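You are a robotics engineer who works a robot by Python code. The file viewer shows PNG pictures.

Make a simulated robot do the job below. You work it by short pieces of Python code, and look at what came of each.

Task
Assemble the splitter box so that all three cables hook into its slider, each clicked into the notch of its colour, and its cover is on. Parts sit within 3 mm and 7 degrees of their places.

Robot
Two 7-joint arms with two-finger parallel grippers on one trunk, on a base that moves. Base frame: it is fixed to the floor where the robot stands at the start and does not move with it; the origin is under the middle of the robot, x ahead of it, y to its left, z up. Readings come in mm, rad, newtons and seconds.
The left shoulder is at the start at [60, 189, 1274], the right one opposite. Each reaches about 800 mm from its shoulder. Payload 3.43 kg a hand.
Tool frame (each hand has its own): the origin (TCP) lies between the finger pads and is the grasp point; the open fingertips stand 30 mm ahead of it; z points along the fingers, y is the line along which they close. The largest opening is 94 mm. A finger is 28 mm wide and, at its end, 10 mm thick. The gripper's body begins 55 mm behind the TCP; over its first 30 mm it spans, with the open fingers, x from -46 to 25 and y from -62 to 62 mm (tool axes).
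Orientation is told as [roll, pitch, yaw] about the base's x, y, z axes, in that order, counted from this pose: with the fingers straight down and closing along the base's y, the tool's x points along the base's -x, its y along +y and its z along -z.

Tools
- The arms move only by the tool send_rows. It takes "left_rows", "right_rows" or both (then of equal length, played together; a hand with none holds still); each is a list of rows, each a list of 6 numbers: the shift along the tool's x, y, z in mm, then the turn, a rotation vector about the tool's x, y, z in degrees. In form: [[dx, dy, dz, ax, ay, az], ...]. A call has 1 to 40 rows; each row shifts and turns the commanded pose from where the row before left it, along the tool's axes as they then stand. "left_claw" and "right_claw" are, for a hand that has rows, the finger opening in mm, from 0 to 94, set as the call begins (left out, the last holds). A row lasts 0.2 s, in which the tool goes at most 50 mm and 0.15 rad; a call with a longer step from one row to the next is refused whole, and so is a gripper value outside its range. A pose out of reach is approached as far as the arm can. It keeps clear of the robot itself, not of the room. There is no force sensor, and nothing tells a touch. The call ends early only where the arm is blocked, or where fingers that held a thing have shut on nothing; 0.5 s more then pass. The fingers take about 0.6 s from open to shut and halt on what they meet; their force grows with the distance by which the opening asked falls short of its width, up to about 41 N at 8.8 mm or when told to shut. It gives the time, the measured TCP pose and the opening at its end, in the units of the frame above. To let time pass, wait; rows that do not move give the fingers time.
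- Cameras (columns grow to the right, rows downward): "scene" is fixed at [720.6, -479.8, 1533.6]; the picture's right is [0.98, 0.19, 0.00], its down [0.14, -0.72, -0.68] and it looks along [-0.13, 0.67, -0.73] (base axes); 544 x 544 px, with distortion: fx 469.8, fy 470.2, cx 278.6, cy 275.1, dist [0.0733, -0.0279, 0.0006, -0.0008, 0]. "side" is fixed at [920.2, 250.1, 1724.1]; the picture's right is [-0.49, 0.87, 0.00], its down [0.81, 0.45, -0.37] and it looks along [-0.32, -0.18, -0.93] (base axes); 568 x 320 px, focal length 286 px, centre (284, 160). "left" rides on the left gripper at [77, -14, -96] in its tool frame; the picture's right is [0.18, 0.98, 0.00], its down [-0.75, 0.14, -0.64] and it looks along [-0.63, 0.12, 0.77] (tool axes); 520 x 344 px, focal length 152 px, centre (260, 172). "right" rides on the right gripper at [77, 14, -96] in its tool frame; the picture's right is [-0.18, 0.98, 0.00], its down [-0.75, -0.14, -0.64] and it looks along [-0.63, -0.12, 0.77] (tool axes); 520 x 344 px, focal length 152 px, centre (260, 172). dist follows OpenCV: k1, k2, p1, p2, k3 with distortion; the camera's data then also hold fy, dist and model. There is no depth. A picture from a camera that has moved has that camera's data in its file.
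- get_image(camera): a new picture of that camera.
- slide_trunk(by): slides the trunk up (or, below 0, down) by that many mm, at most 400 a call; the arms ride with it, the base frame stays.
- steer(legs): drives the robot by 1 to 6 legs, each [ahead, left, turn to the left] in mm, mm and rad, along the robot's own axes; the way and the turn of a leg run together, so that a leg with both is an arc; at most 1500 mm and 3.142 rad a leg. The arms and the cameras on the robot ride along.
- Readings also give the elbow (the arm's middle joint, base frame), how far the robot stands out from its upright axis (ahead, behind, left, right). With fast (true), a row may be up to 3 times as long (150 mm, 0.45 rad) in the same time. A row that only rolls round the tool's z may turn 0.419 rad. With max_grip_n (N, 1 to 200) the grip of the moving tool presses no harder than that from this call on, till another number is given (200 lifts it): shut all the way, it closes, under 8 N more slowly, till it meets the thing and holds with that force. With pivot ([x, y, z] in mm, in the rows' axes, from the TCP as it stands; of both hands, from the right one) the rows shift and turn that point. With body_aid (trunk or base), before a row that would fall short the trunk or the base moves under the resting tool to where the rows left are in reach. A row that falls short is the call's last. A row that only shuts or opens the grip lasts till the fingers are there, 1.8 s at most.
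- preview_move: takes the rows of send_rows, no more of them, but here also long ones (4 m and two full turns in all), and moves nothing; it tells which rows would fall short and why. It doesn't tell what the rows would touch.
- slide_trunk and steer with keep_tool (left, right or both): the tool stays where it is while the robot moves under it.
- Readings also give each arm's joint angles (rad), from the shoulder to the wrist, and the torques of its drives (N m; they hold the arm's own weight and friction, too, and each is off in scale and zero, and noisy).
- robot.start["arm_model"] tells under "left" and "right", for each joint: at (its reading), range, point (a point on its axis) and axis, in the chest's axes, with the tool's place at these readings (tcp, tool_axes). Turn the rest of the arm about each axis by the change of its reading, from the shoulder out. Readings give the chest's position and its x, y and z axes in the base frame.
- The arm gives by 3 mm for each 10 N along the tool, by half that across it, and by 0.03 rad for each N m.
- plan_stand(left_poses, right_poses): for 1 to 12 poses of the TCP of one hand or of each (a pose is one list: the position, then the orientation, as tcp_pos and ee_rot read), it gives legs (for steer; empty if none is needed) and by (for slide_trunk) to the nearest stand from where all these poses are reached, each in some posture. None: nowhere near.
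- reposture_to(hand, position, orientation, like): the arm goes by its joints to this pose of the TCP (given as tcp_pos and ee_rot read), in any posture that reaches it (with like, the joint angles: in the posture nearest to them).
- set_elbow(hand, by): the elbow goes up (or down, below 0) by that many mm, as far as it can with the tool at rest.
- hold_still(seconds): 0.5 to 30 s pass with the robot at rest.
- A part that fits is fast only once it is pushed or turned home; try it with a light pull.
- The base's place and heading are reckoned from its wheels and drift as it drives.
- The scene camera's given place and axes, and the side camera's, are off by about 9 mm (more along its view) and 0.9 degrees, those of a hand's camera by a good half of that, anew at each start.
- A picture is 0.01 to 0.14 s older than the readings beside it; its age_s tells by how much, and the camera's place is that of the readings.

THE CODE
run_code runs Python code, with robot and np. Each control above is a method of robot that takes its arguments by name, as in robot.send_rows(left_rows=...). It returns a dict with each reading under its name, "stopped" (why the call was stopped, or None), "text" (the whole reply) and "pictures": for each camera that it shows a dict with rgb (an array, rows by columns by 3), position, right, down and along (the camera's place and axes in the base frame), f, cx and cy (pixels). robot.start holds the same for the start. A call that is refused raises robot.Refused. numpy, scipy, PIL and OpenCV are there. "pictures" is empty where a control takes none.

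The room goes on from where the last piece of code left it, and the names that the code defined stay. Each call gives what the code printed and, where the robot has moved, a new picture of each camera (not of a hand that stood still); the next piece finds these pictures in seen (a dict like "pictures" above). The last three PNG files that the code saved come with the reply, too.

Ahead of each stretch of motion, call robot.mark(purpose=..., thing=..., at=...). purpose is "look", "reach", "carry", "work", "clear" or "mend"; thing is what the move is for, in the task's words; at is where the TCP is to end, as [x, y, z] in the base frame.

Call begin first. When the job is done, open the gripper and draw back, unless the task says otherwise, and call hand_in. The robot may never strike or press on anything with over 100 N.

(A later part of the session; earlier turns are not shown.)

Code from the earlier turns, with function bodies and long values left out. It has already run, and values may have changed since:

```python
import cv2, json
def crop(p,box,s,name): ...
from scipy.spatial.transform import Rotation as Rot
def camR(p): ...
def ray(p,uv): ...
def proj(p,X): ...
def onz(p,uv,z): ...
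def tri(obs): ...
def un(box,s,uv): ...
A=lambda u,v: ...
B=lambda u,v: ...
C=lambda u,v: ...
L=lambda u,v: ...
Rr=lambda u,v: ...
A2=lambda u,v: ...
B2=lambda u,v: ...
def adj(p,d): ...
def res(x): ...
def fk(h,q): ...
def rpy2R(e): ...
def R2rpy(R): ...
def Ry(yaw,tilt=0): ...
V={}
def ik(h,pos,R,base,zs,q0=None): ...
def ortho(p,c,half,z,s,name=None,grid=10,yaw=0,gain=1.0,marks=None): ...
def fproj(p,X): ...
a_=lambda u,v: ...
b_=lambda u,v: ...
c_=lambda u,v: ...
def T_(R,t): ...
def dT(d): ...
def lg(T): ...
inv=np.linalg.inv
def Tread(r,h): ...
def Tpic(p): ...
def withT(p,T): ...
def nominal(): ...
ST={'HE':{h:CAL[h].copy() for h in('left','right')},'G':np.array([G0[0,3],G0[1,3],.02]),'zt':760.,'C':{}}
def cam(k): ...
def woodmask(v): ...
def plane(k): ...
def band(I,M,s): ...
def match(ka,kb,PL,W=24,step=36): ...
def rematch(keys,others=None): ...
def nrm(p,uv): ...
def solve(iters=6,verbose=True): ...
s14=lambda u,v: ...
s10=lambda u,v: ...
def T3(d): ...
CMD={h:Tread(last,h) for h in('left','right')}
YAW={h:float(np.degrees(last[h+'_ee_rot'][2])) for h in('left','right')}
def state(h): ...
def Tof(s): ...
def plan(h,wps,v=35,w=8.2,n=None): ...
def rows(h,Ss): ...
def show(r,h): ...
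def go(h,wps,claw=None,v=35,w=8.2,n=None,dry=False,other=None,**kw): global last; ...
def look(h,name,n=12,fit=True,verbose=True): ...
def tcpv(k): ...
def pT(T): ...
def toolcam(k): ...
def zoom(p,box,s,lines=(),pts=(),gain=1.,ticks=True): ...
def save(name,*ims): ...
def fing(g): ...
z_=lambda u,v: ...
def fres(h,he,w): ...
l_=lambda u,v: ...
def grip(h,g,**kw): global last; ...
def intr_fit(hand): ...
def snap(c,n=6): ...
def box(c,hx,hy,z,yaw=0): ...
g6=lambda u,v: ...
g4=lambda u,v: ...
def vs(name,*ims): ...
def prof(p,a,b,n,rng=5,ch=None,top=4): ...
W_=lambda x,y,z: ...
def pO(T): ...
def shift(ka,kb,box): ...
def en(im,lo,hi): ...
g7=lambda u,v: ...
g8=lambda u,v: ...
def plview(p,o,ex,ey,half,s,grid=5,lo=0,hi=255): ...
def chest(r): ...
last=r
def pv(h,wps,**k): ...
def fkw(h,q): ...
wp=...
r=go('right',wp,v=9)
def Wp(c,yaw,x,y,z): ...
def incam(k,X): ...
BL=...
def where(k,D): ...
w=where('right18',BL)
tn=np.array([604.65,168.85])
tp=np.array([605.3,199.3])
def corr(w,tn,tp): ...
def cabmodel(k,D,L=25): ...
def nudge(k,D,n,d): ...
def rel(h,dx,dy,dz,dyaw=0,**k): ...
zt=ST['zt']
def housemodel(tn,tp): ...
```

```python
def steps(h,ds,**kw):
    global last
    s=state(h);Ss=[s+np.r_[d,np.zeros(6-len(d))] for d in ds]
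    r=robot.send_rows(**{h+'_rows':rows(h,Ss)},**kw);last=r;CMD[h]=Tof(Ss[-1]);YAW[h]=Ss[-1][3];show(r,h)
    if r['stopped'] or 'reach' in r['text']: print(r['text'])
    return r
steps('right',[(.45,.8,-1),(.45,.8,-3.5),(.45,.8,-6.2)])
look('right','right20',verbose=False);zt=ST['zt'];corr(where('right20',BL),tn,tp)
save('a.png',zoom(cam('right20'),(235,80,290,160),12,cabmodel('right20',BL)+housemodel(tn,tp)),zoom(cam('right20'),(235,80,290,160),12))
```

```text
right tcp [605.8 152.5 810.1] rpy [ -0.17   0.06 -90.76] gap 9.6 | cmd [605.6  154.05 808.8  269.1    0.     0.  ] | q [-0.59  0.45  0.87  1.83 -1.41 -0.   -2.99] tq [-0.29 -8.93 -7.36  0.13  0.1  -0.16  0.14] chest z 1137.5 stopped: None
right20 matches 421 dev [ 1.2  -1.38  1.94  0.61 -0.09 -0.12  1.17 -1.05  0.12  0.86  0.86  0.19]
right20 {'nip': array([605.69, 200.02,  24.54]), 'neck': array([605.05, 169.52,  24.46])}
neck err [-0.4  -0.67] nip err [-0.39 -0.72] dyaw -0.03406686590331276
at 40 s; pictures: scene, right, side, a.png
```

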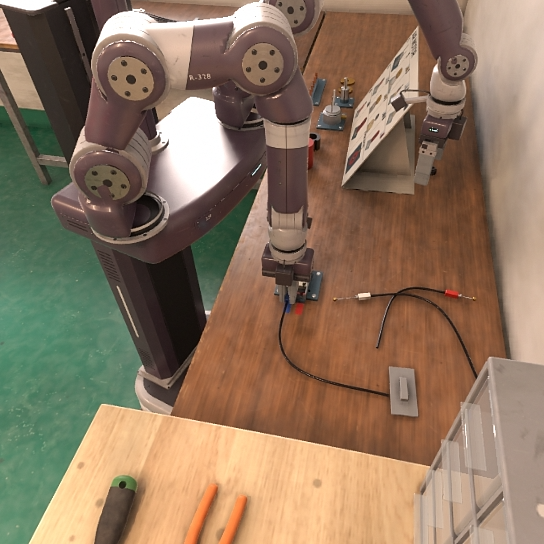

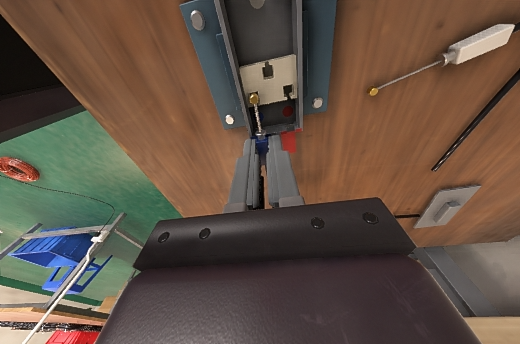

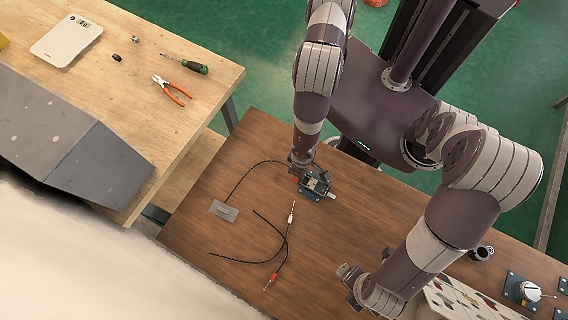

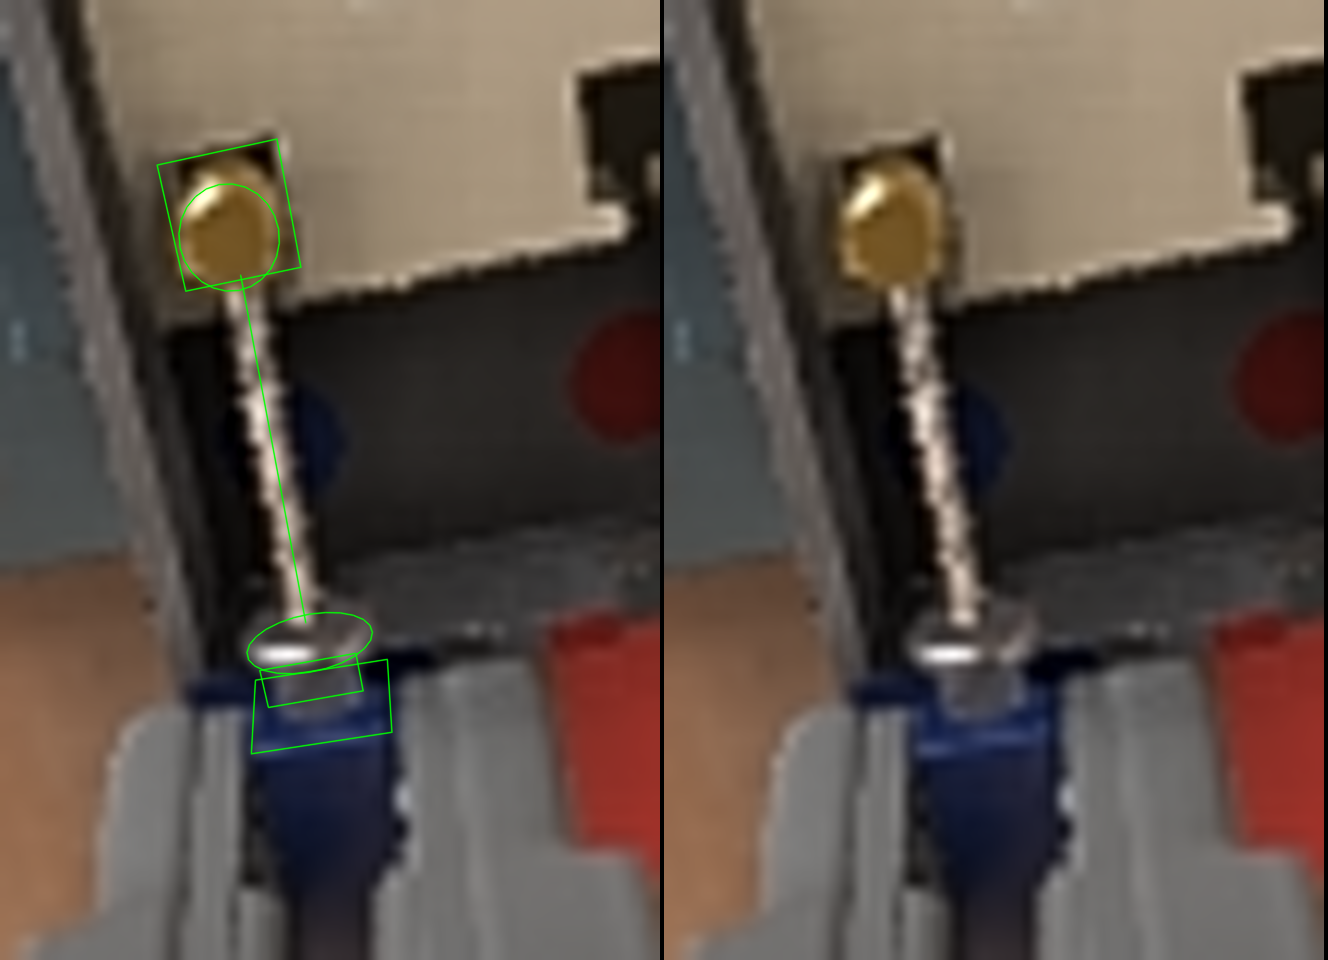

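```python
robot.mark(purpose='work',thing='blue cable',at=[605,152.5,801])
steps('right',[(-.25,-.45,-1),(-.25,-.45,-3.4),(-.25,-.45,-5.8),(-.25,-.45,-8.2)])
look('right','right21',verbose=False);zt=ST['zt'];corr(where('right21',BL),tn,tp)
save('a.png',zoom(cam('right21'),(235,80,290,160),12,cabmodel('right21',BL)+housemodel(tn,tp)),zoom(cam('right21'),(235,80,290,160),12))
```

```text
right tcp [604.9 153.3 801.9] rpy [ -0.17   0.06 -90.76] gap 9.6 | cmd [605.35 153.6  800.6  269.1    0.     0.  ] | q [-0.59  0.44  0.93  1.78 -1.41 -0.   -2.99] tq [-0.37 -8.09 -7.2  -0.24  0.11 -0.05  0.22] chest z 1137.6 stopped: None
right21 matches 411 dev [-0.01 -0.88  1.85 -0.1   0.13  0.8  -0.33 -0.68 -1.04  0.62  1.08  0.11]
right21 {'nip': array([605.  , 199.92,  17.04]), 'neck': array([604.37, 169.42,  16.94])}
neck err [ 0.28 -0.57] nip err [ 0.3  -0.62] dyaw -0.04034540014257004
at 41 s; pictures: scene, right, side, a.png
```

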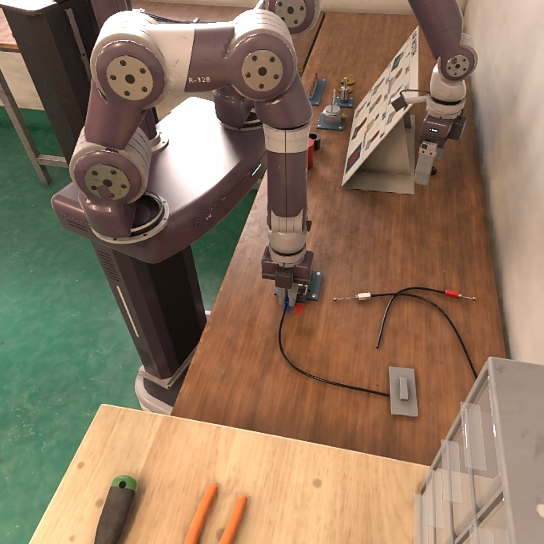

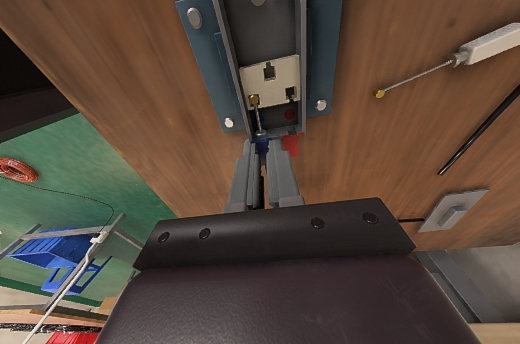

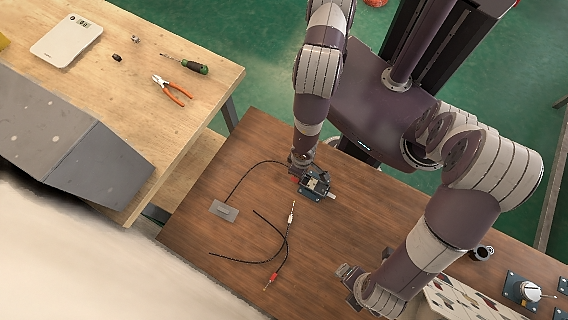

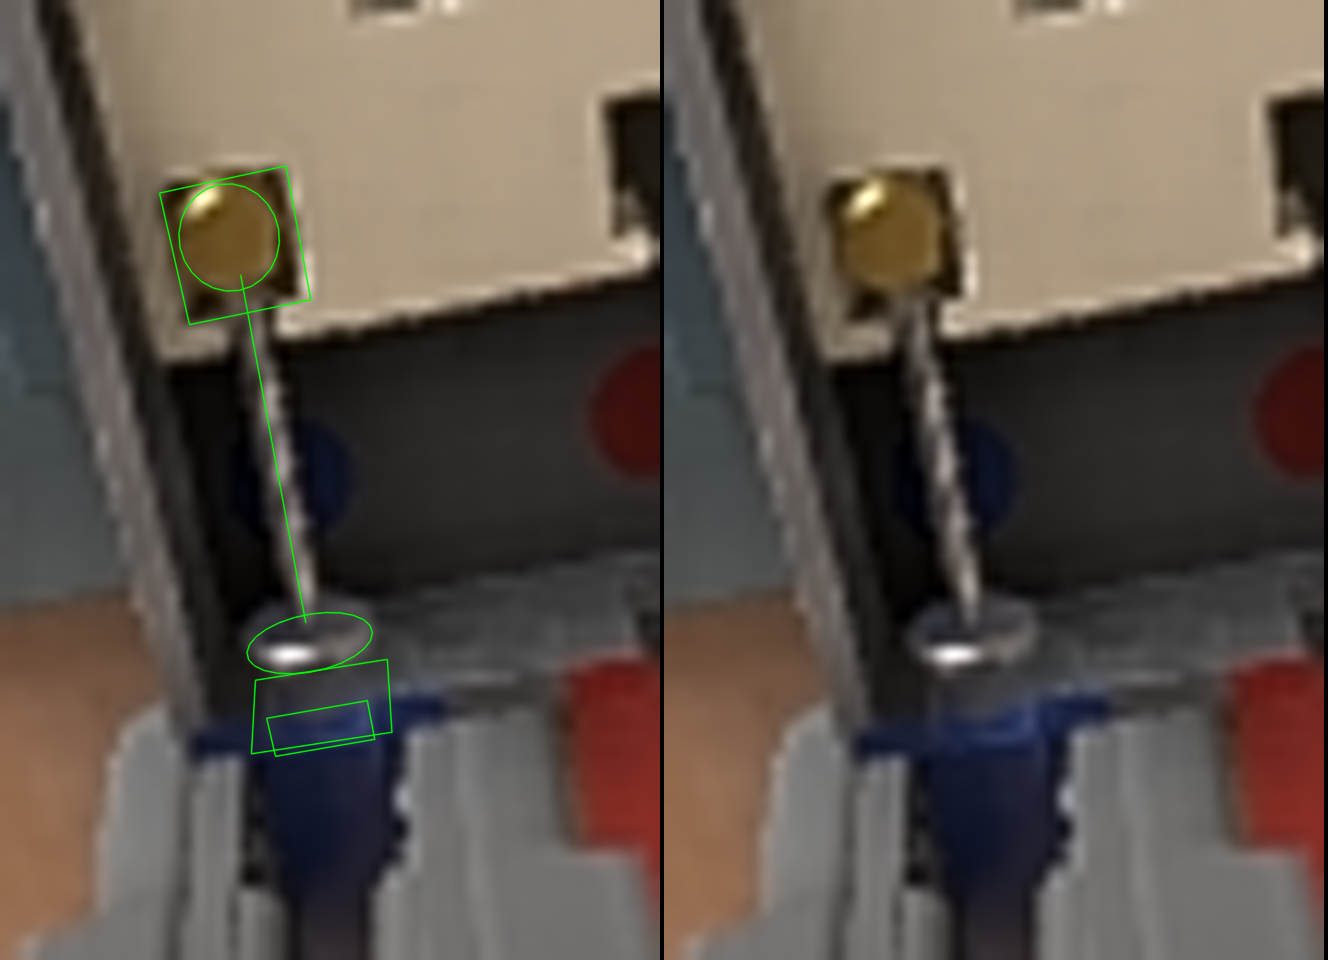

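```python
steps('right',[(0,-.2,-1.7),(0,-.2,-3.4),(0,-.2,-5)])
look('right','right22',verbose=False);zt=ST['zt'];corr(where('right22',BL),tn,tp)
save('a.png',zoom(cam('right22'),(235,80,290,160),12,cabmodel('right22',BL)+housemodel(tn,tp)),zoom(cam('right22'),(235,80,290,160),12))
```

```text
right tcp [603.7 152.3 801. ] rpy [  0.06   0.23 -90.81] gap 9.6 | cmd [605.35 153.4  795.6  269.1    0.     0.  ] | q [-0.58  0.43  0.94  1.76 -1.42 -0.01 -2.99] tq [ 0.15 -5.67 -5.25 -0.44 -0.01 -0.51  0.14] chest z 1136.6 stopped: None
right22 matches 450 dev [ 0.71 -0.97  1.33 -0.73  0.17 -0.29  0.42  1.14 -0.42  1.2   1.11 -0.68]
right22 {'nip': array([604.95, 199.43,  15.88]), 'neck': array([604.34, 168.93,  15.7 ])}
neck err [ 0.31 -0.08] nip err [ 0.35 -0.13] dyaw -0.07879702151980439
at 42 s; pictures: scene, side, a.png
```

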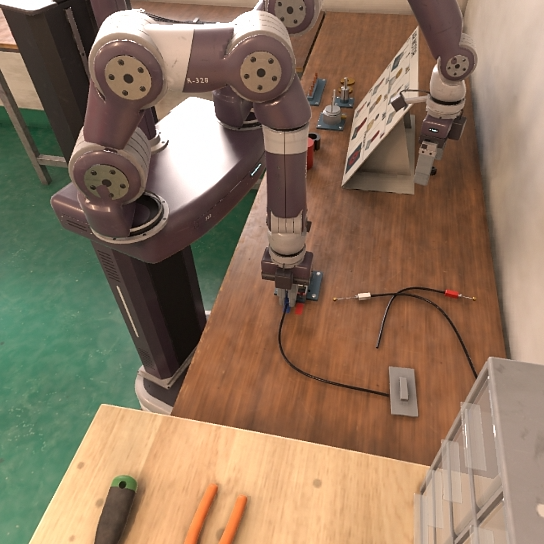

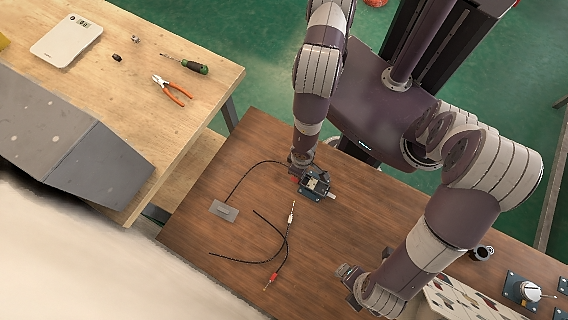

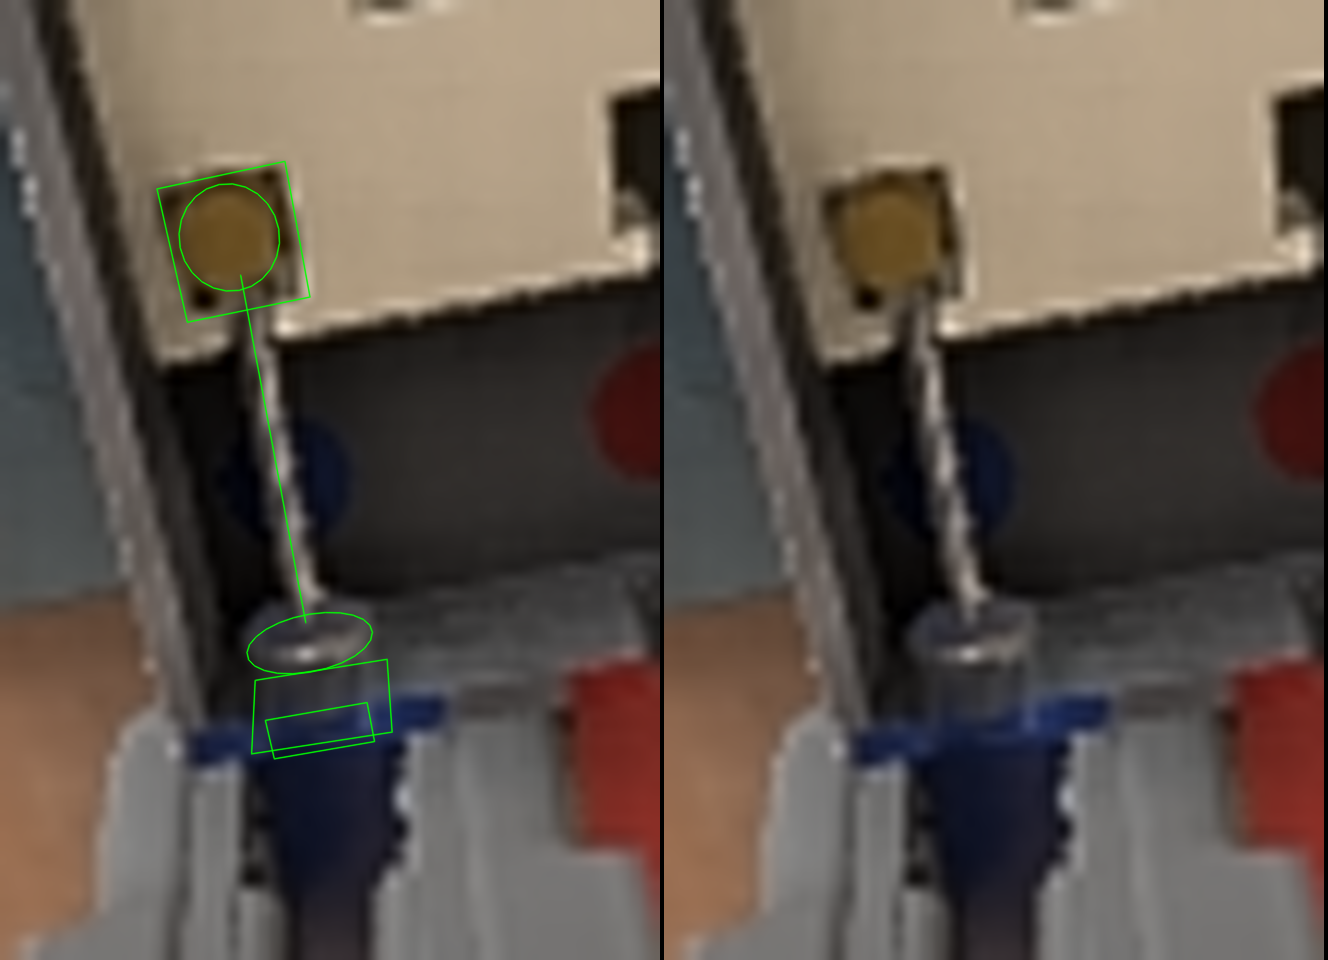

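```python
steps('right',[(0,0,3),(0,0,5.2),(0,0,6.7)])
look('right','right23',verbose=False);zt=ST['zt'];corr(where('right23',BL),tn,tp)
save('a.png',zoom(cam('right23'),(235,80,290,160),12,cabmodel('right23',BL)+housemodel(tn,tp)),zoom(cam('right23'),(235,80,290,160),12))
for k in['right21','right22','right23']:
    p=cam(k);zr=zt+24;print(k,'S',prof(p,(614,168.4,zr),(620,168.4,zr),(0,1,0),3.5,top=2),[prof(p,(639.5,y0,zr),(639.5,y1,zr),(1,0,0),3.5,top=2) for y0,y1 in[(172,187),(230,245)]])
```

```text
right tcp [604.8 153.3 803.2] rpy [ -0.34   0.   -90.87] gap 9.6 | cmd [605.35 153.4  802.3  269.1    0.     0.  ] | q [-0.59  0.44  0.92  1.78 -1.42  0.   -2.99] tq [-0.02 -8.9  -8.1   0.23  0.08 -0.15  0.18] chest z 1136.2 stopped: None
right23 matches 490 dev [ 0.98 -0.76  0.82 -0.4  -0.33 -0.11 -0.86 -0.55  0.8  -0.51 -0.16 -0.82]
right23 {'nip': array([604.96, 199.49,  17.01]), 'neck': array([604.33, 168.99,  17.03])}
neck err [ 0.32 -0.14] nip err [ 0.34 -0.19] dyaw -0.03805697886167536
right21 S [(-0.7, -32), (1.6, 30)] [[(-2.0, 63), (1.0, -63)], [(-1.5, 57), (1.3, -79)]]
right22 S [(-0.9, -23), (1.6, 21)] [[(-2.0, 36), (0.7, -45)], [(-1.6, 44), (1.4, -89)]]
right23 S [(-1.6, -20), (1.0, 16)] [[(-1.8, 35), (1.0, -41)], [(-1.4, 42), (1.6, -89)]]
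at 43 s; pictures: scene, side, a.png
```

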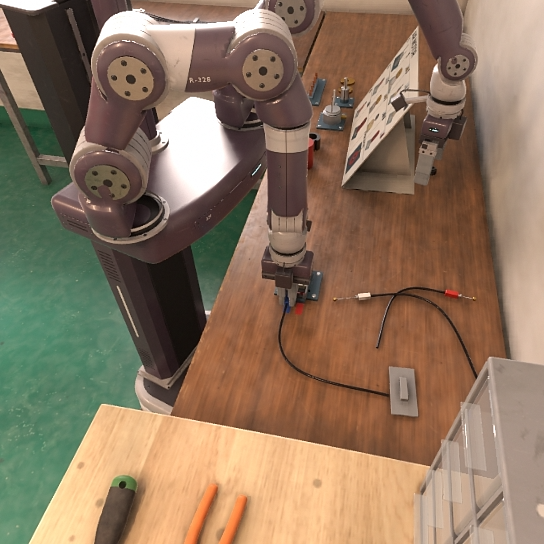

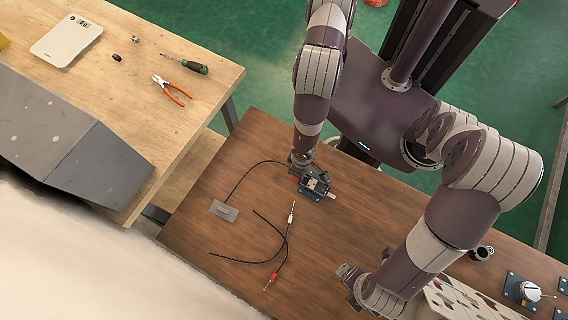

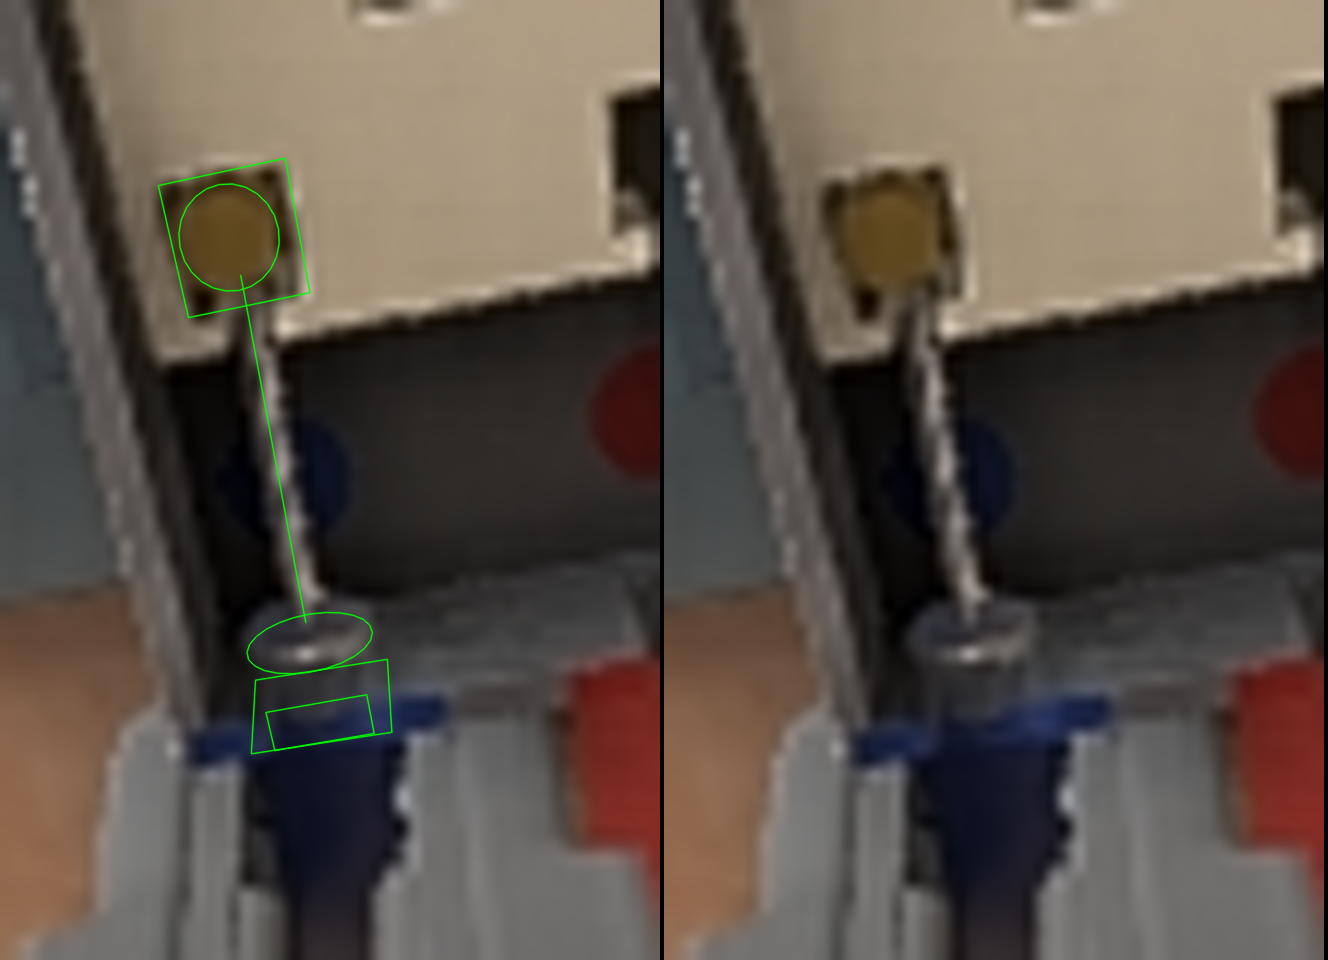

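```python
print('housing shift 21->22',shift('right21','right22',(268,100,302,134)),'22->23',shift('right22','right23',(268,100,302,134)),'jig 22->23',shift('right22','right23',(312,95,338,120)))
robot.mark(purpose='clear',thing='blue cable',at=[605,153,850])
steps('right',[(0,0,-2.2)])
grip('right',26)
look('right','right24',verbose=False);zt=ST['zt']
save('a.png',zoom(V['right24'],(215,20,345,160),7))
save('b.png',zoom(V['right18'],(350,15,490,95),9))
save('c.png',zoom(V['left1'],(75,0,140,95),7),zoom(V['right3'],(430,42,500,120),9))
```

```text
housing shift 21->22 (0.99, array([ 0.18, -0.06])) 22->23 (1.0, array([-0.  , -0.01])) jig 22->23 (0.96, array([-0.28, -0.43]))
right tcp [603.8 152.3 801.1] rpy [ -0.23  -0.06 -90.81] gap 9.6 | cmd [605.35 153.4  800.1  269.1    0.     0.  ] | q [-0.59  0.43  0.94  1.77 -1.41  0.   -2.99] tq [-0.07 -9.25 -7.38  0.48  0.12 -0.15  0.15] chest z 1136.2 stopped: None
right tcp [603.8 152.6 801.6] rpy [ -0.34  -0.06 -90.81] gap 25.7 | cmd [605.35 153.4  800.1  269.1    0.     0.  ] | q [-0.59  0.44  0.93  1.78 -1.41  0.   -2.98] tq [ 0.73 -8.8  -7.23  0.18  0.   -0.22  0.14] chest z 1136.3 stopped: None
right24 matches 503 dev [-0.6  -1.04 -1.09 -0.07 -0.05  0.89  0.57 -0.18 -0.97 -0.41 -0.19  0.22]
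at 44 s; pictures: scene, right, side, a.png, b.png, c.png
```

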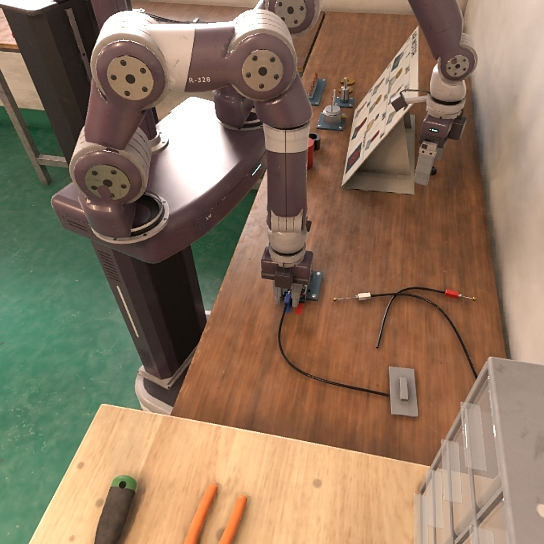

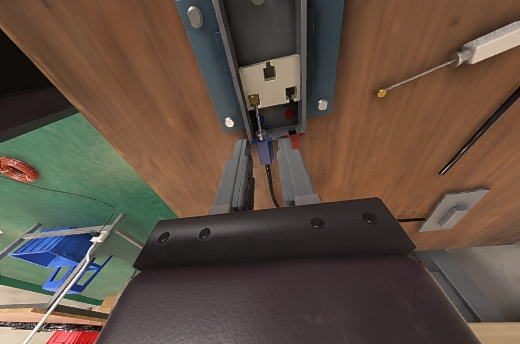

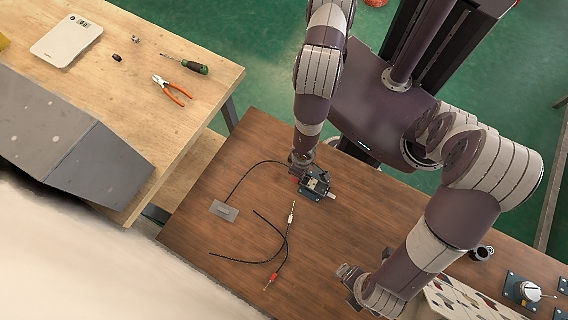

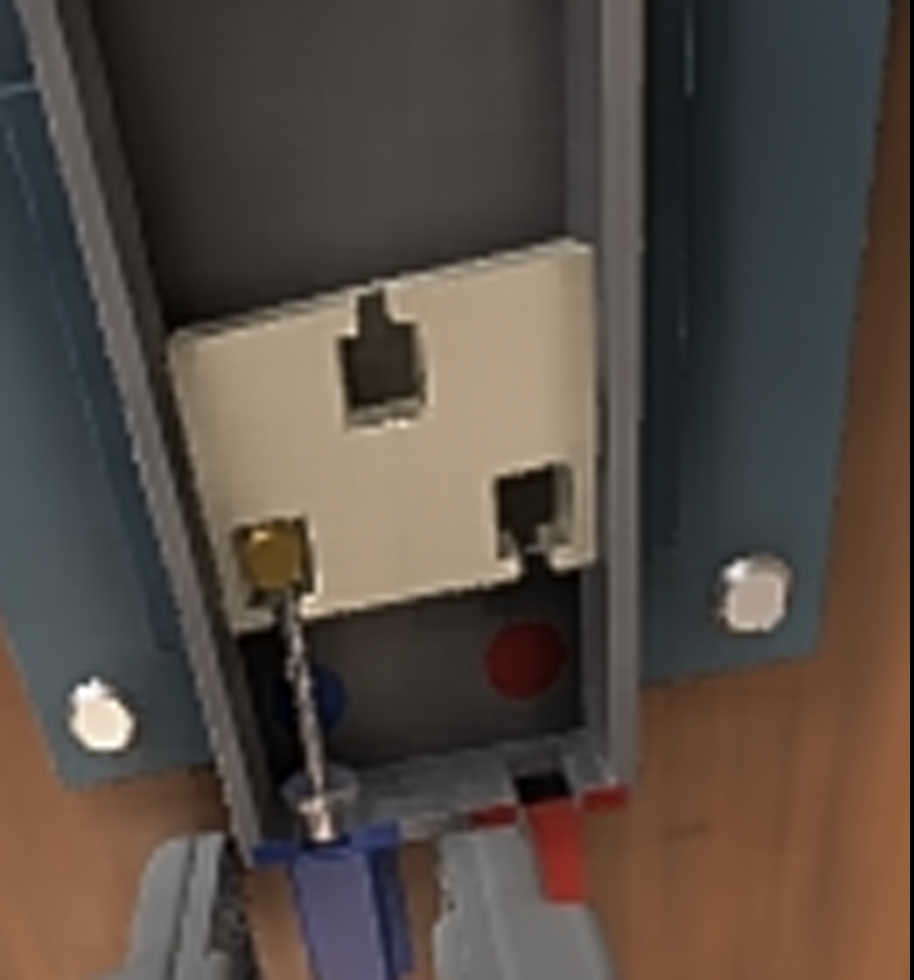

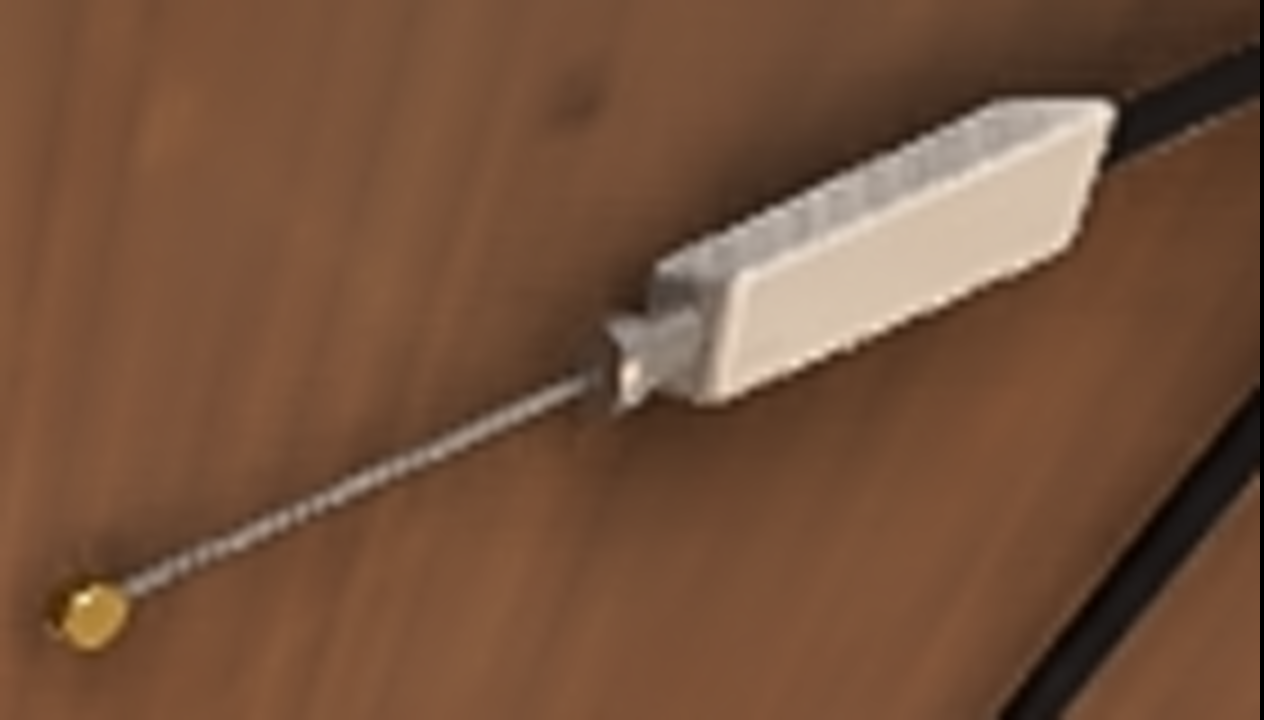

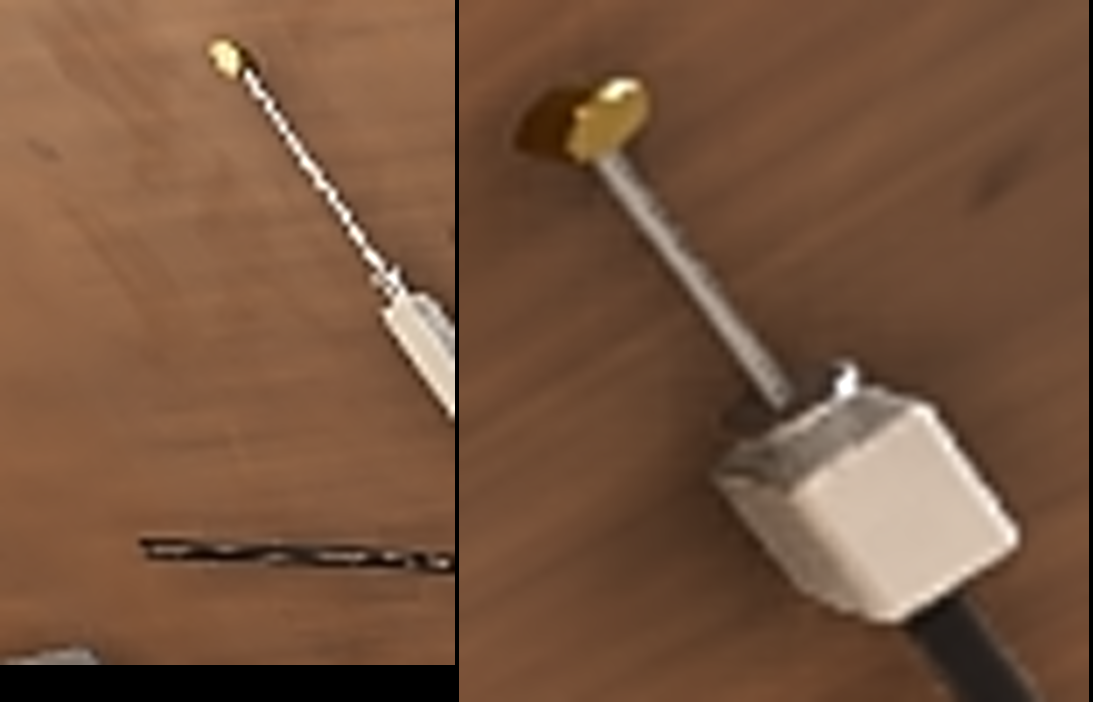

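```python
h18=lambda u,v:un((350,15),9,(u,v));h1=lambda u,v:un((75,0),7,(u,v));h3=lambda u,v:un((430,42),9,(u-459,v))
save('a.png',zoom(cam('right24'),(235,85,295,175),11,cabmodel('right22',BL)+housemodel(tn,tp)),ortho(cam('right24'),(604.5,172),(14,36),zt+21,13,grid=5,gain=1.3))
print('22->24',shift('right22','right24',(268,100,302,130)))
Z=np.array([0,0,zt])
for nm,d in {'nip':dict(right18=h18(97,615),left1=h1(226,58),right3=h3(610,120),right2=a_(485,780)),
 'fl':dict(right18=h18(738,268),right3=h3(925,403)),'fr':dict(right18=h18(715,405),right3=h3(793,488)),'rl':dict(right18=h18(1117,104),right3=h3(1021,540)),'rr':dict(right18=h18(1075,243),right3=h3(892,625)),
 'wire':dict(right18=h18(597,381),right3=h3(783,407))}.items():
    X,e=T3(d);print(nm,X-Z,e)
vs('b.png',*[ortho(cam(k),(740,191),(48,11),zt+5.5,12,yaw=16,grid=5) for k in['right18','right3','right10','left2']])
ortho(cam('right14'),(847,-12),(35,55),zt+6,8,'c.png',gain=1.2)
```

```text
22->24 (0.96, array([-0.03,  0.12]))
nip [700.69 181.88   7.12] [0.2  0.36 0.08 0.27]
fl [748.93 201.22  10.31] [0.16 0.16]
fr [750.8  190.88  10.85] [0.41 0.41]
rl [772.06 207.49  12.32] [0.16 0.16]
rr [775.58 197.91  11.58] [0.02 0.02]
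wire [743.75 193.74   6.03] [0.18 0.18]
at 44 s; pictures: a.png, b.png, c.png
```

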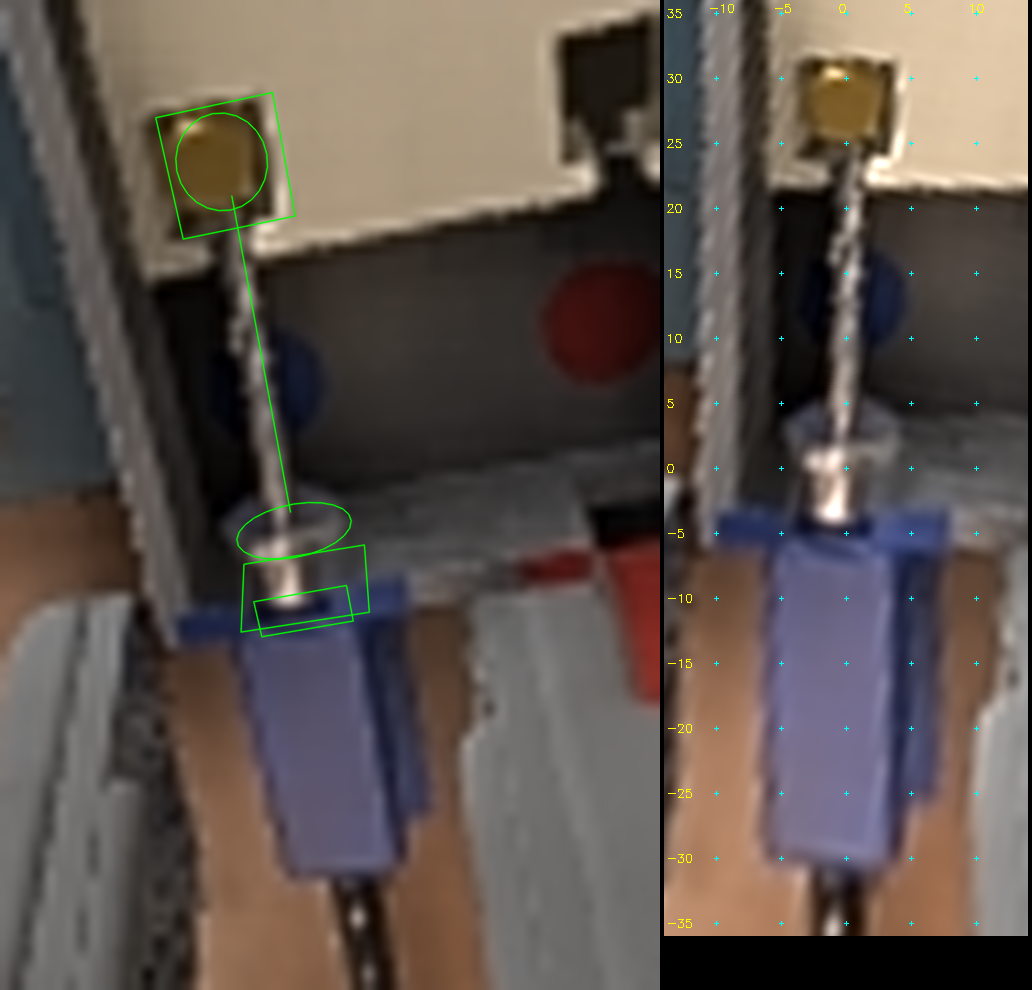

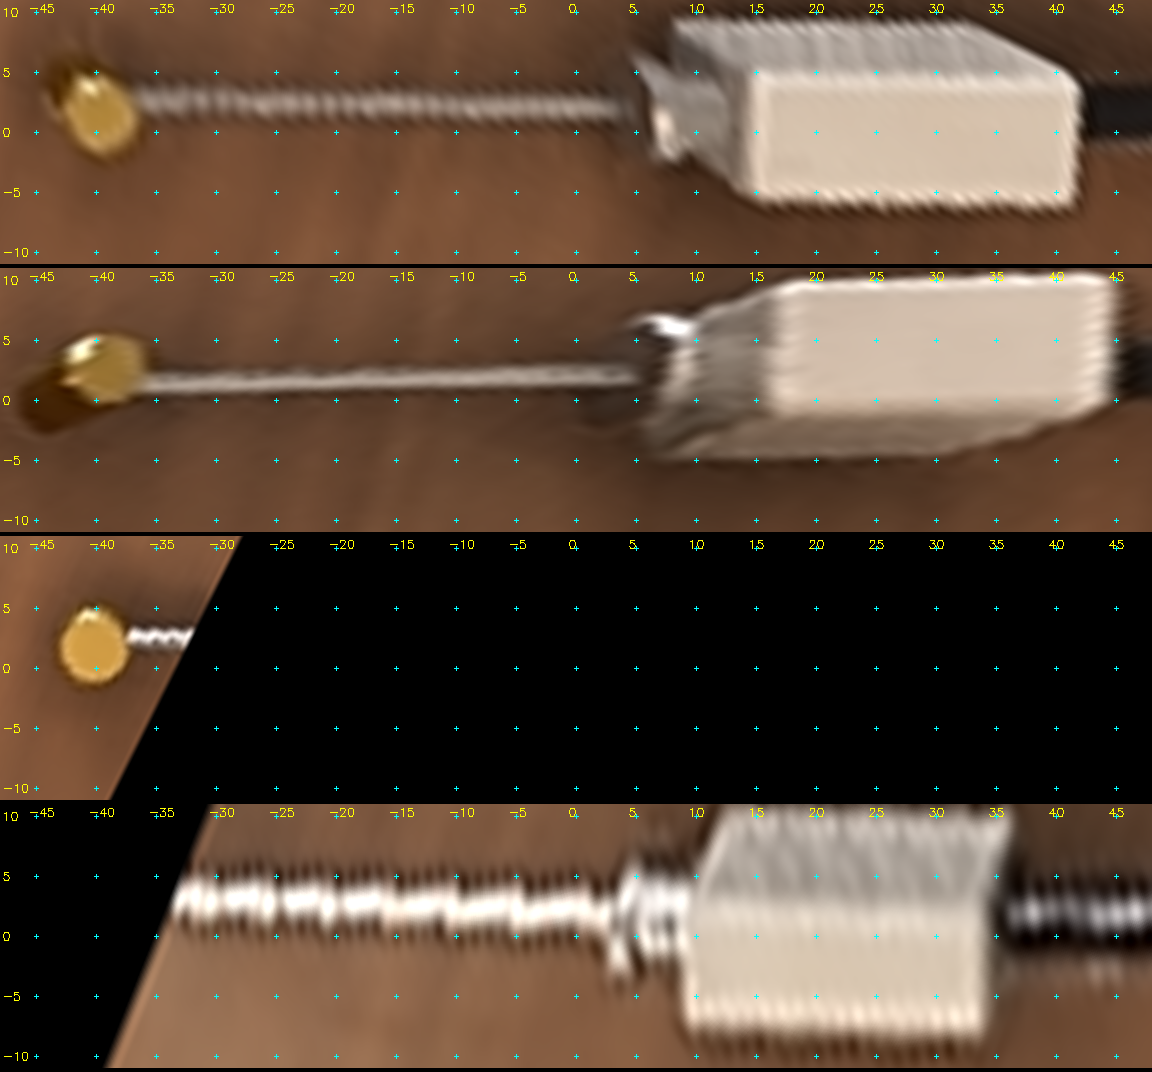

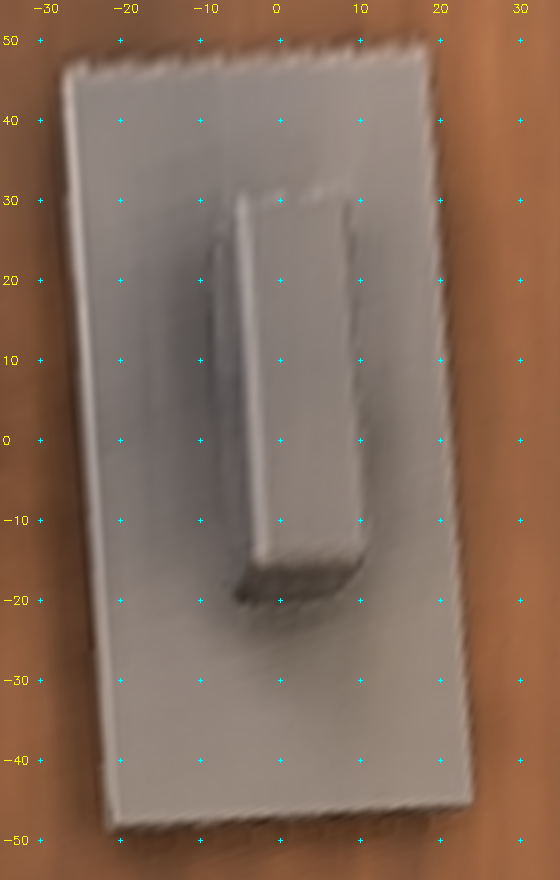

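```python
robot.mark(purpose='work',thing='blue cable',at=[605,152.5,799])
grip('right',0)
look('right','right25',verbose=False);zt=ST['zt'];corr(where('right25',BL),tn,tp)
steps('right',[(0,0,-2.5),(0,0,-5),(0,0,-6.7),(0,0,-8)])
look('right','right26',verbose=False);zt=ST['zt'];corr(where('right26',BL),tn,tp)
save('a.png',*[zoom(cam(k),(235,80,290,160),12,cabmodel(k,BL)+housemodel(tn,tp)) for k in['right25','right26']])
```

```text
right tcp [603.9 152.8 801.2] rpy [ -0.06  -0.06 -90.76] gap 9.5 | cmd [605.35 153.4  800.1  269.1    0.     0.  ] | q [-0.59  0.43  0.95  1.76 -1.41  0.   -2.98] tq [-0.01 -8.14 -8.04  0.56 -0.02 -0.21  0.13] chest z 1136.2 stopped: None
right25 matches 570 dev [ 1.85  0.04  1.81  0.18  0.48  0.14  0.5  -0.31 -0.96 -0.38 -0.03  1.21]
right25 {'nip': array([604.46, 199.79,  16.04]), 'neck': array([603.76, 169.29,  16.08])}
neck err [ 0.89 -0.44] nip err [ 0.84 -0.49] dyaw 0.08494633421173603
right tcp [603.9 152.5 800.7] rpy [  0.11   0.23 -90.93] gap 9.5 | cmd [605.35 153.4  792.1  269.1    0.     0.  ] | q [-0.59  0.43  0.95  1.76 -1.42 -0.01 -2.98] tq [-0.93 -2.65 -3.54 -1.07  0.03 -0.63  0.18] chest z 1136.4 stopped: None
right26 matches 610 dev [-0.48 -1.34  1.41 -0.57  0.11 -0.02  0.51 -0.27 -0.84  0.49  1.34 -0.28]
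right26 {'nip': array([604.52, 199.7 ,  15.81]), 'neck': array([603.82, 169.21,  15.61])}
neck err [ 0.83 -0.36] nip err [ 0.78 -0.4 ] dyaw 0.08461654507414096
at 45 s; pictures: scene, right, side, a.png
```

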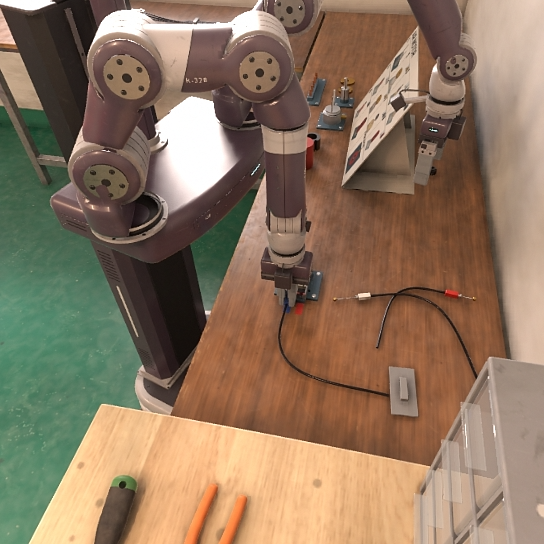

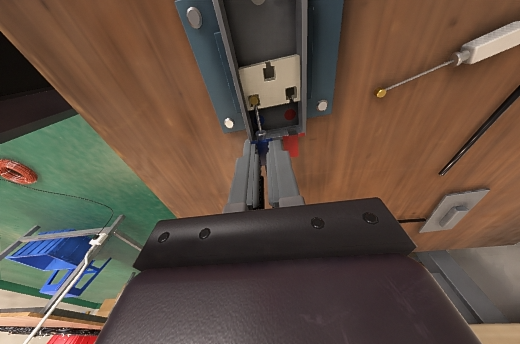

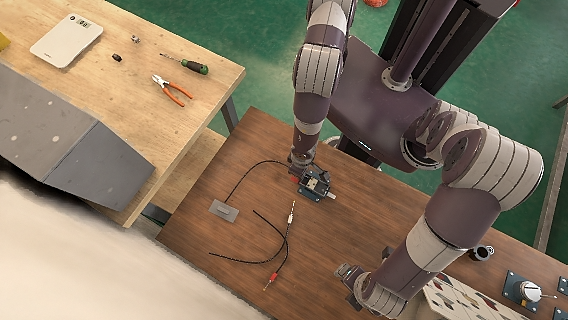

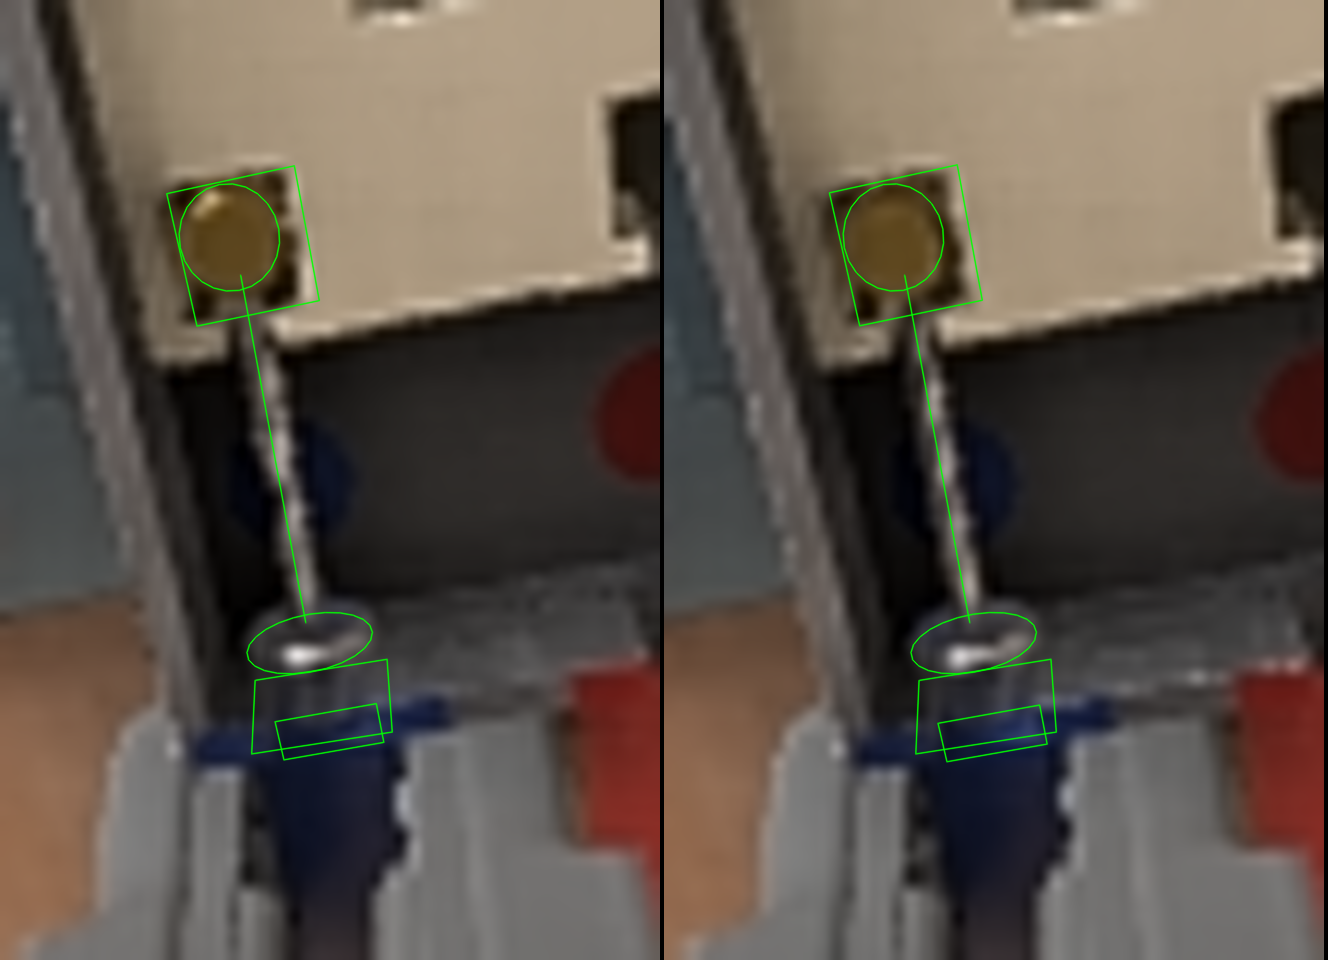

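```python
for nm,bx in {'far W rim':(205,0,235,40),'far E rim':(290,0,312,45),'wdot':(245,0,272,10),'slider N':(240,52,300,90),'S wall':(268,120,308,138),'jig W screw':(183,2,210,32),'jig E screw':(312,95,335,115)}.items():
    o=[]
    for a,b in[('right22','right23'),('right22','right24'),('right25','right26')]:
        try:o.append(shift(a,b,bx))
        except Exception as e:o.append(None)
    print(nm,o)
def diff(a,b,box,s):
    x0,y0,x1,y1=box;f=lambda k:np.log(V[k]['rgbf'][y0:y1,x0:x1]+10);d=f(b)-f(a);d-=np.median(d)
    return cv2.resize(np.clip(128+d*300,0,255).astype(np.uint8),None,fx=s,fy=s,interpolation=cv2.INTER_NEAREST)
save('a.png',diff('right22','right23',(170,0,400,160),6))
save('b.png',zoom(V['right19'],(270,105,310,140),16,gain=1.6),zoom(V['right22'],(272,115,312,150),16,gain=1.6))
```

```text
far W rim [(0.99, array([0.06, 0.32])), (0.98, array([ 0.1 , -0.49])), (0.98, array([-0.2 ,  0.59]))]
far E rim [(1.0, array([0.03, 0.17])), (0.99, array([-0.17,  1.72])), (0.94, array([-0. , -9.3]))]
wdot [(1.0, array([-0.09, -0.02])), (0.99, array([0.16, 0.82])), (0.86, array([-0.27, -0.07]))]
slider N [(1.0, array([-0.02, -0.01])), (0.99, array([0.07, 0.39])), (1.0, array([-0.18,  0.1 ]))]
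S wall [(0.99, array([-0.02, -0.11])), (0.85, array([-0.2 , -0.13])), (0.98, array([0.05, 0.14]))]
jig W screw [(0.98, array([0.57, 0.34])), (0.98, array([1.43, 0.25])), (0.99, array([-0.06,  0.13]))]
jig E screw [(0.96, array([-0.28, -0.43])), (0.98, array([ 0.89, -0.38])), (0.98, array([0.12, 0.21]))]
at 45 s; pictures: a.png, b.png
```

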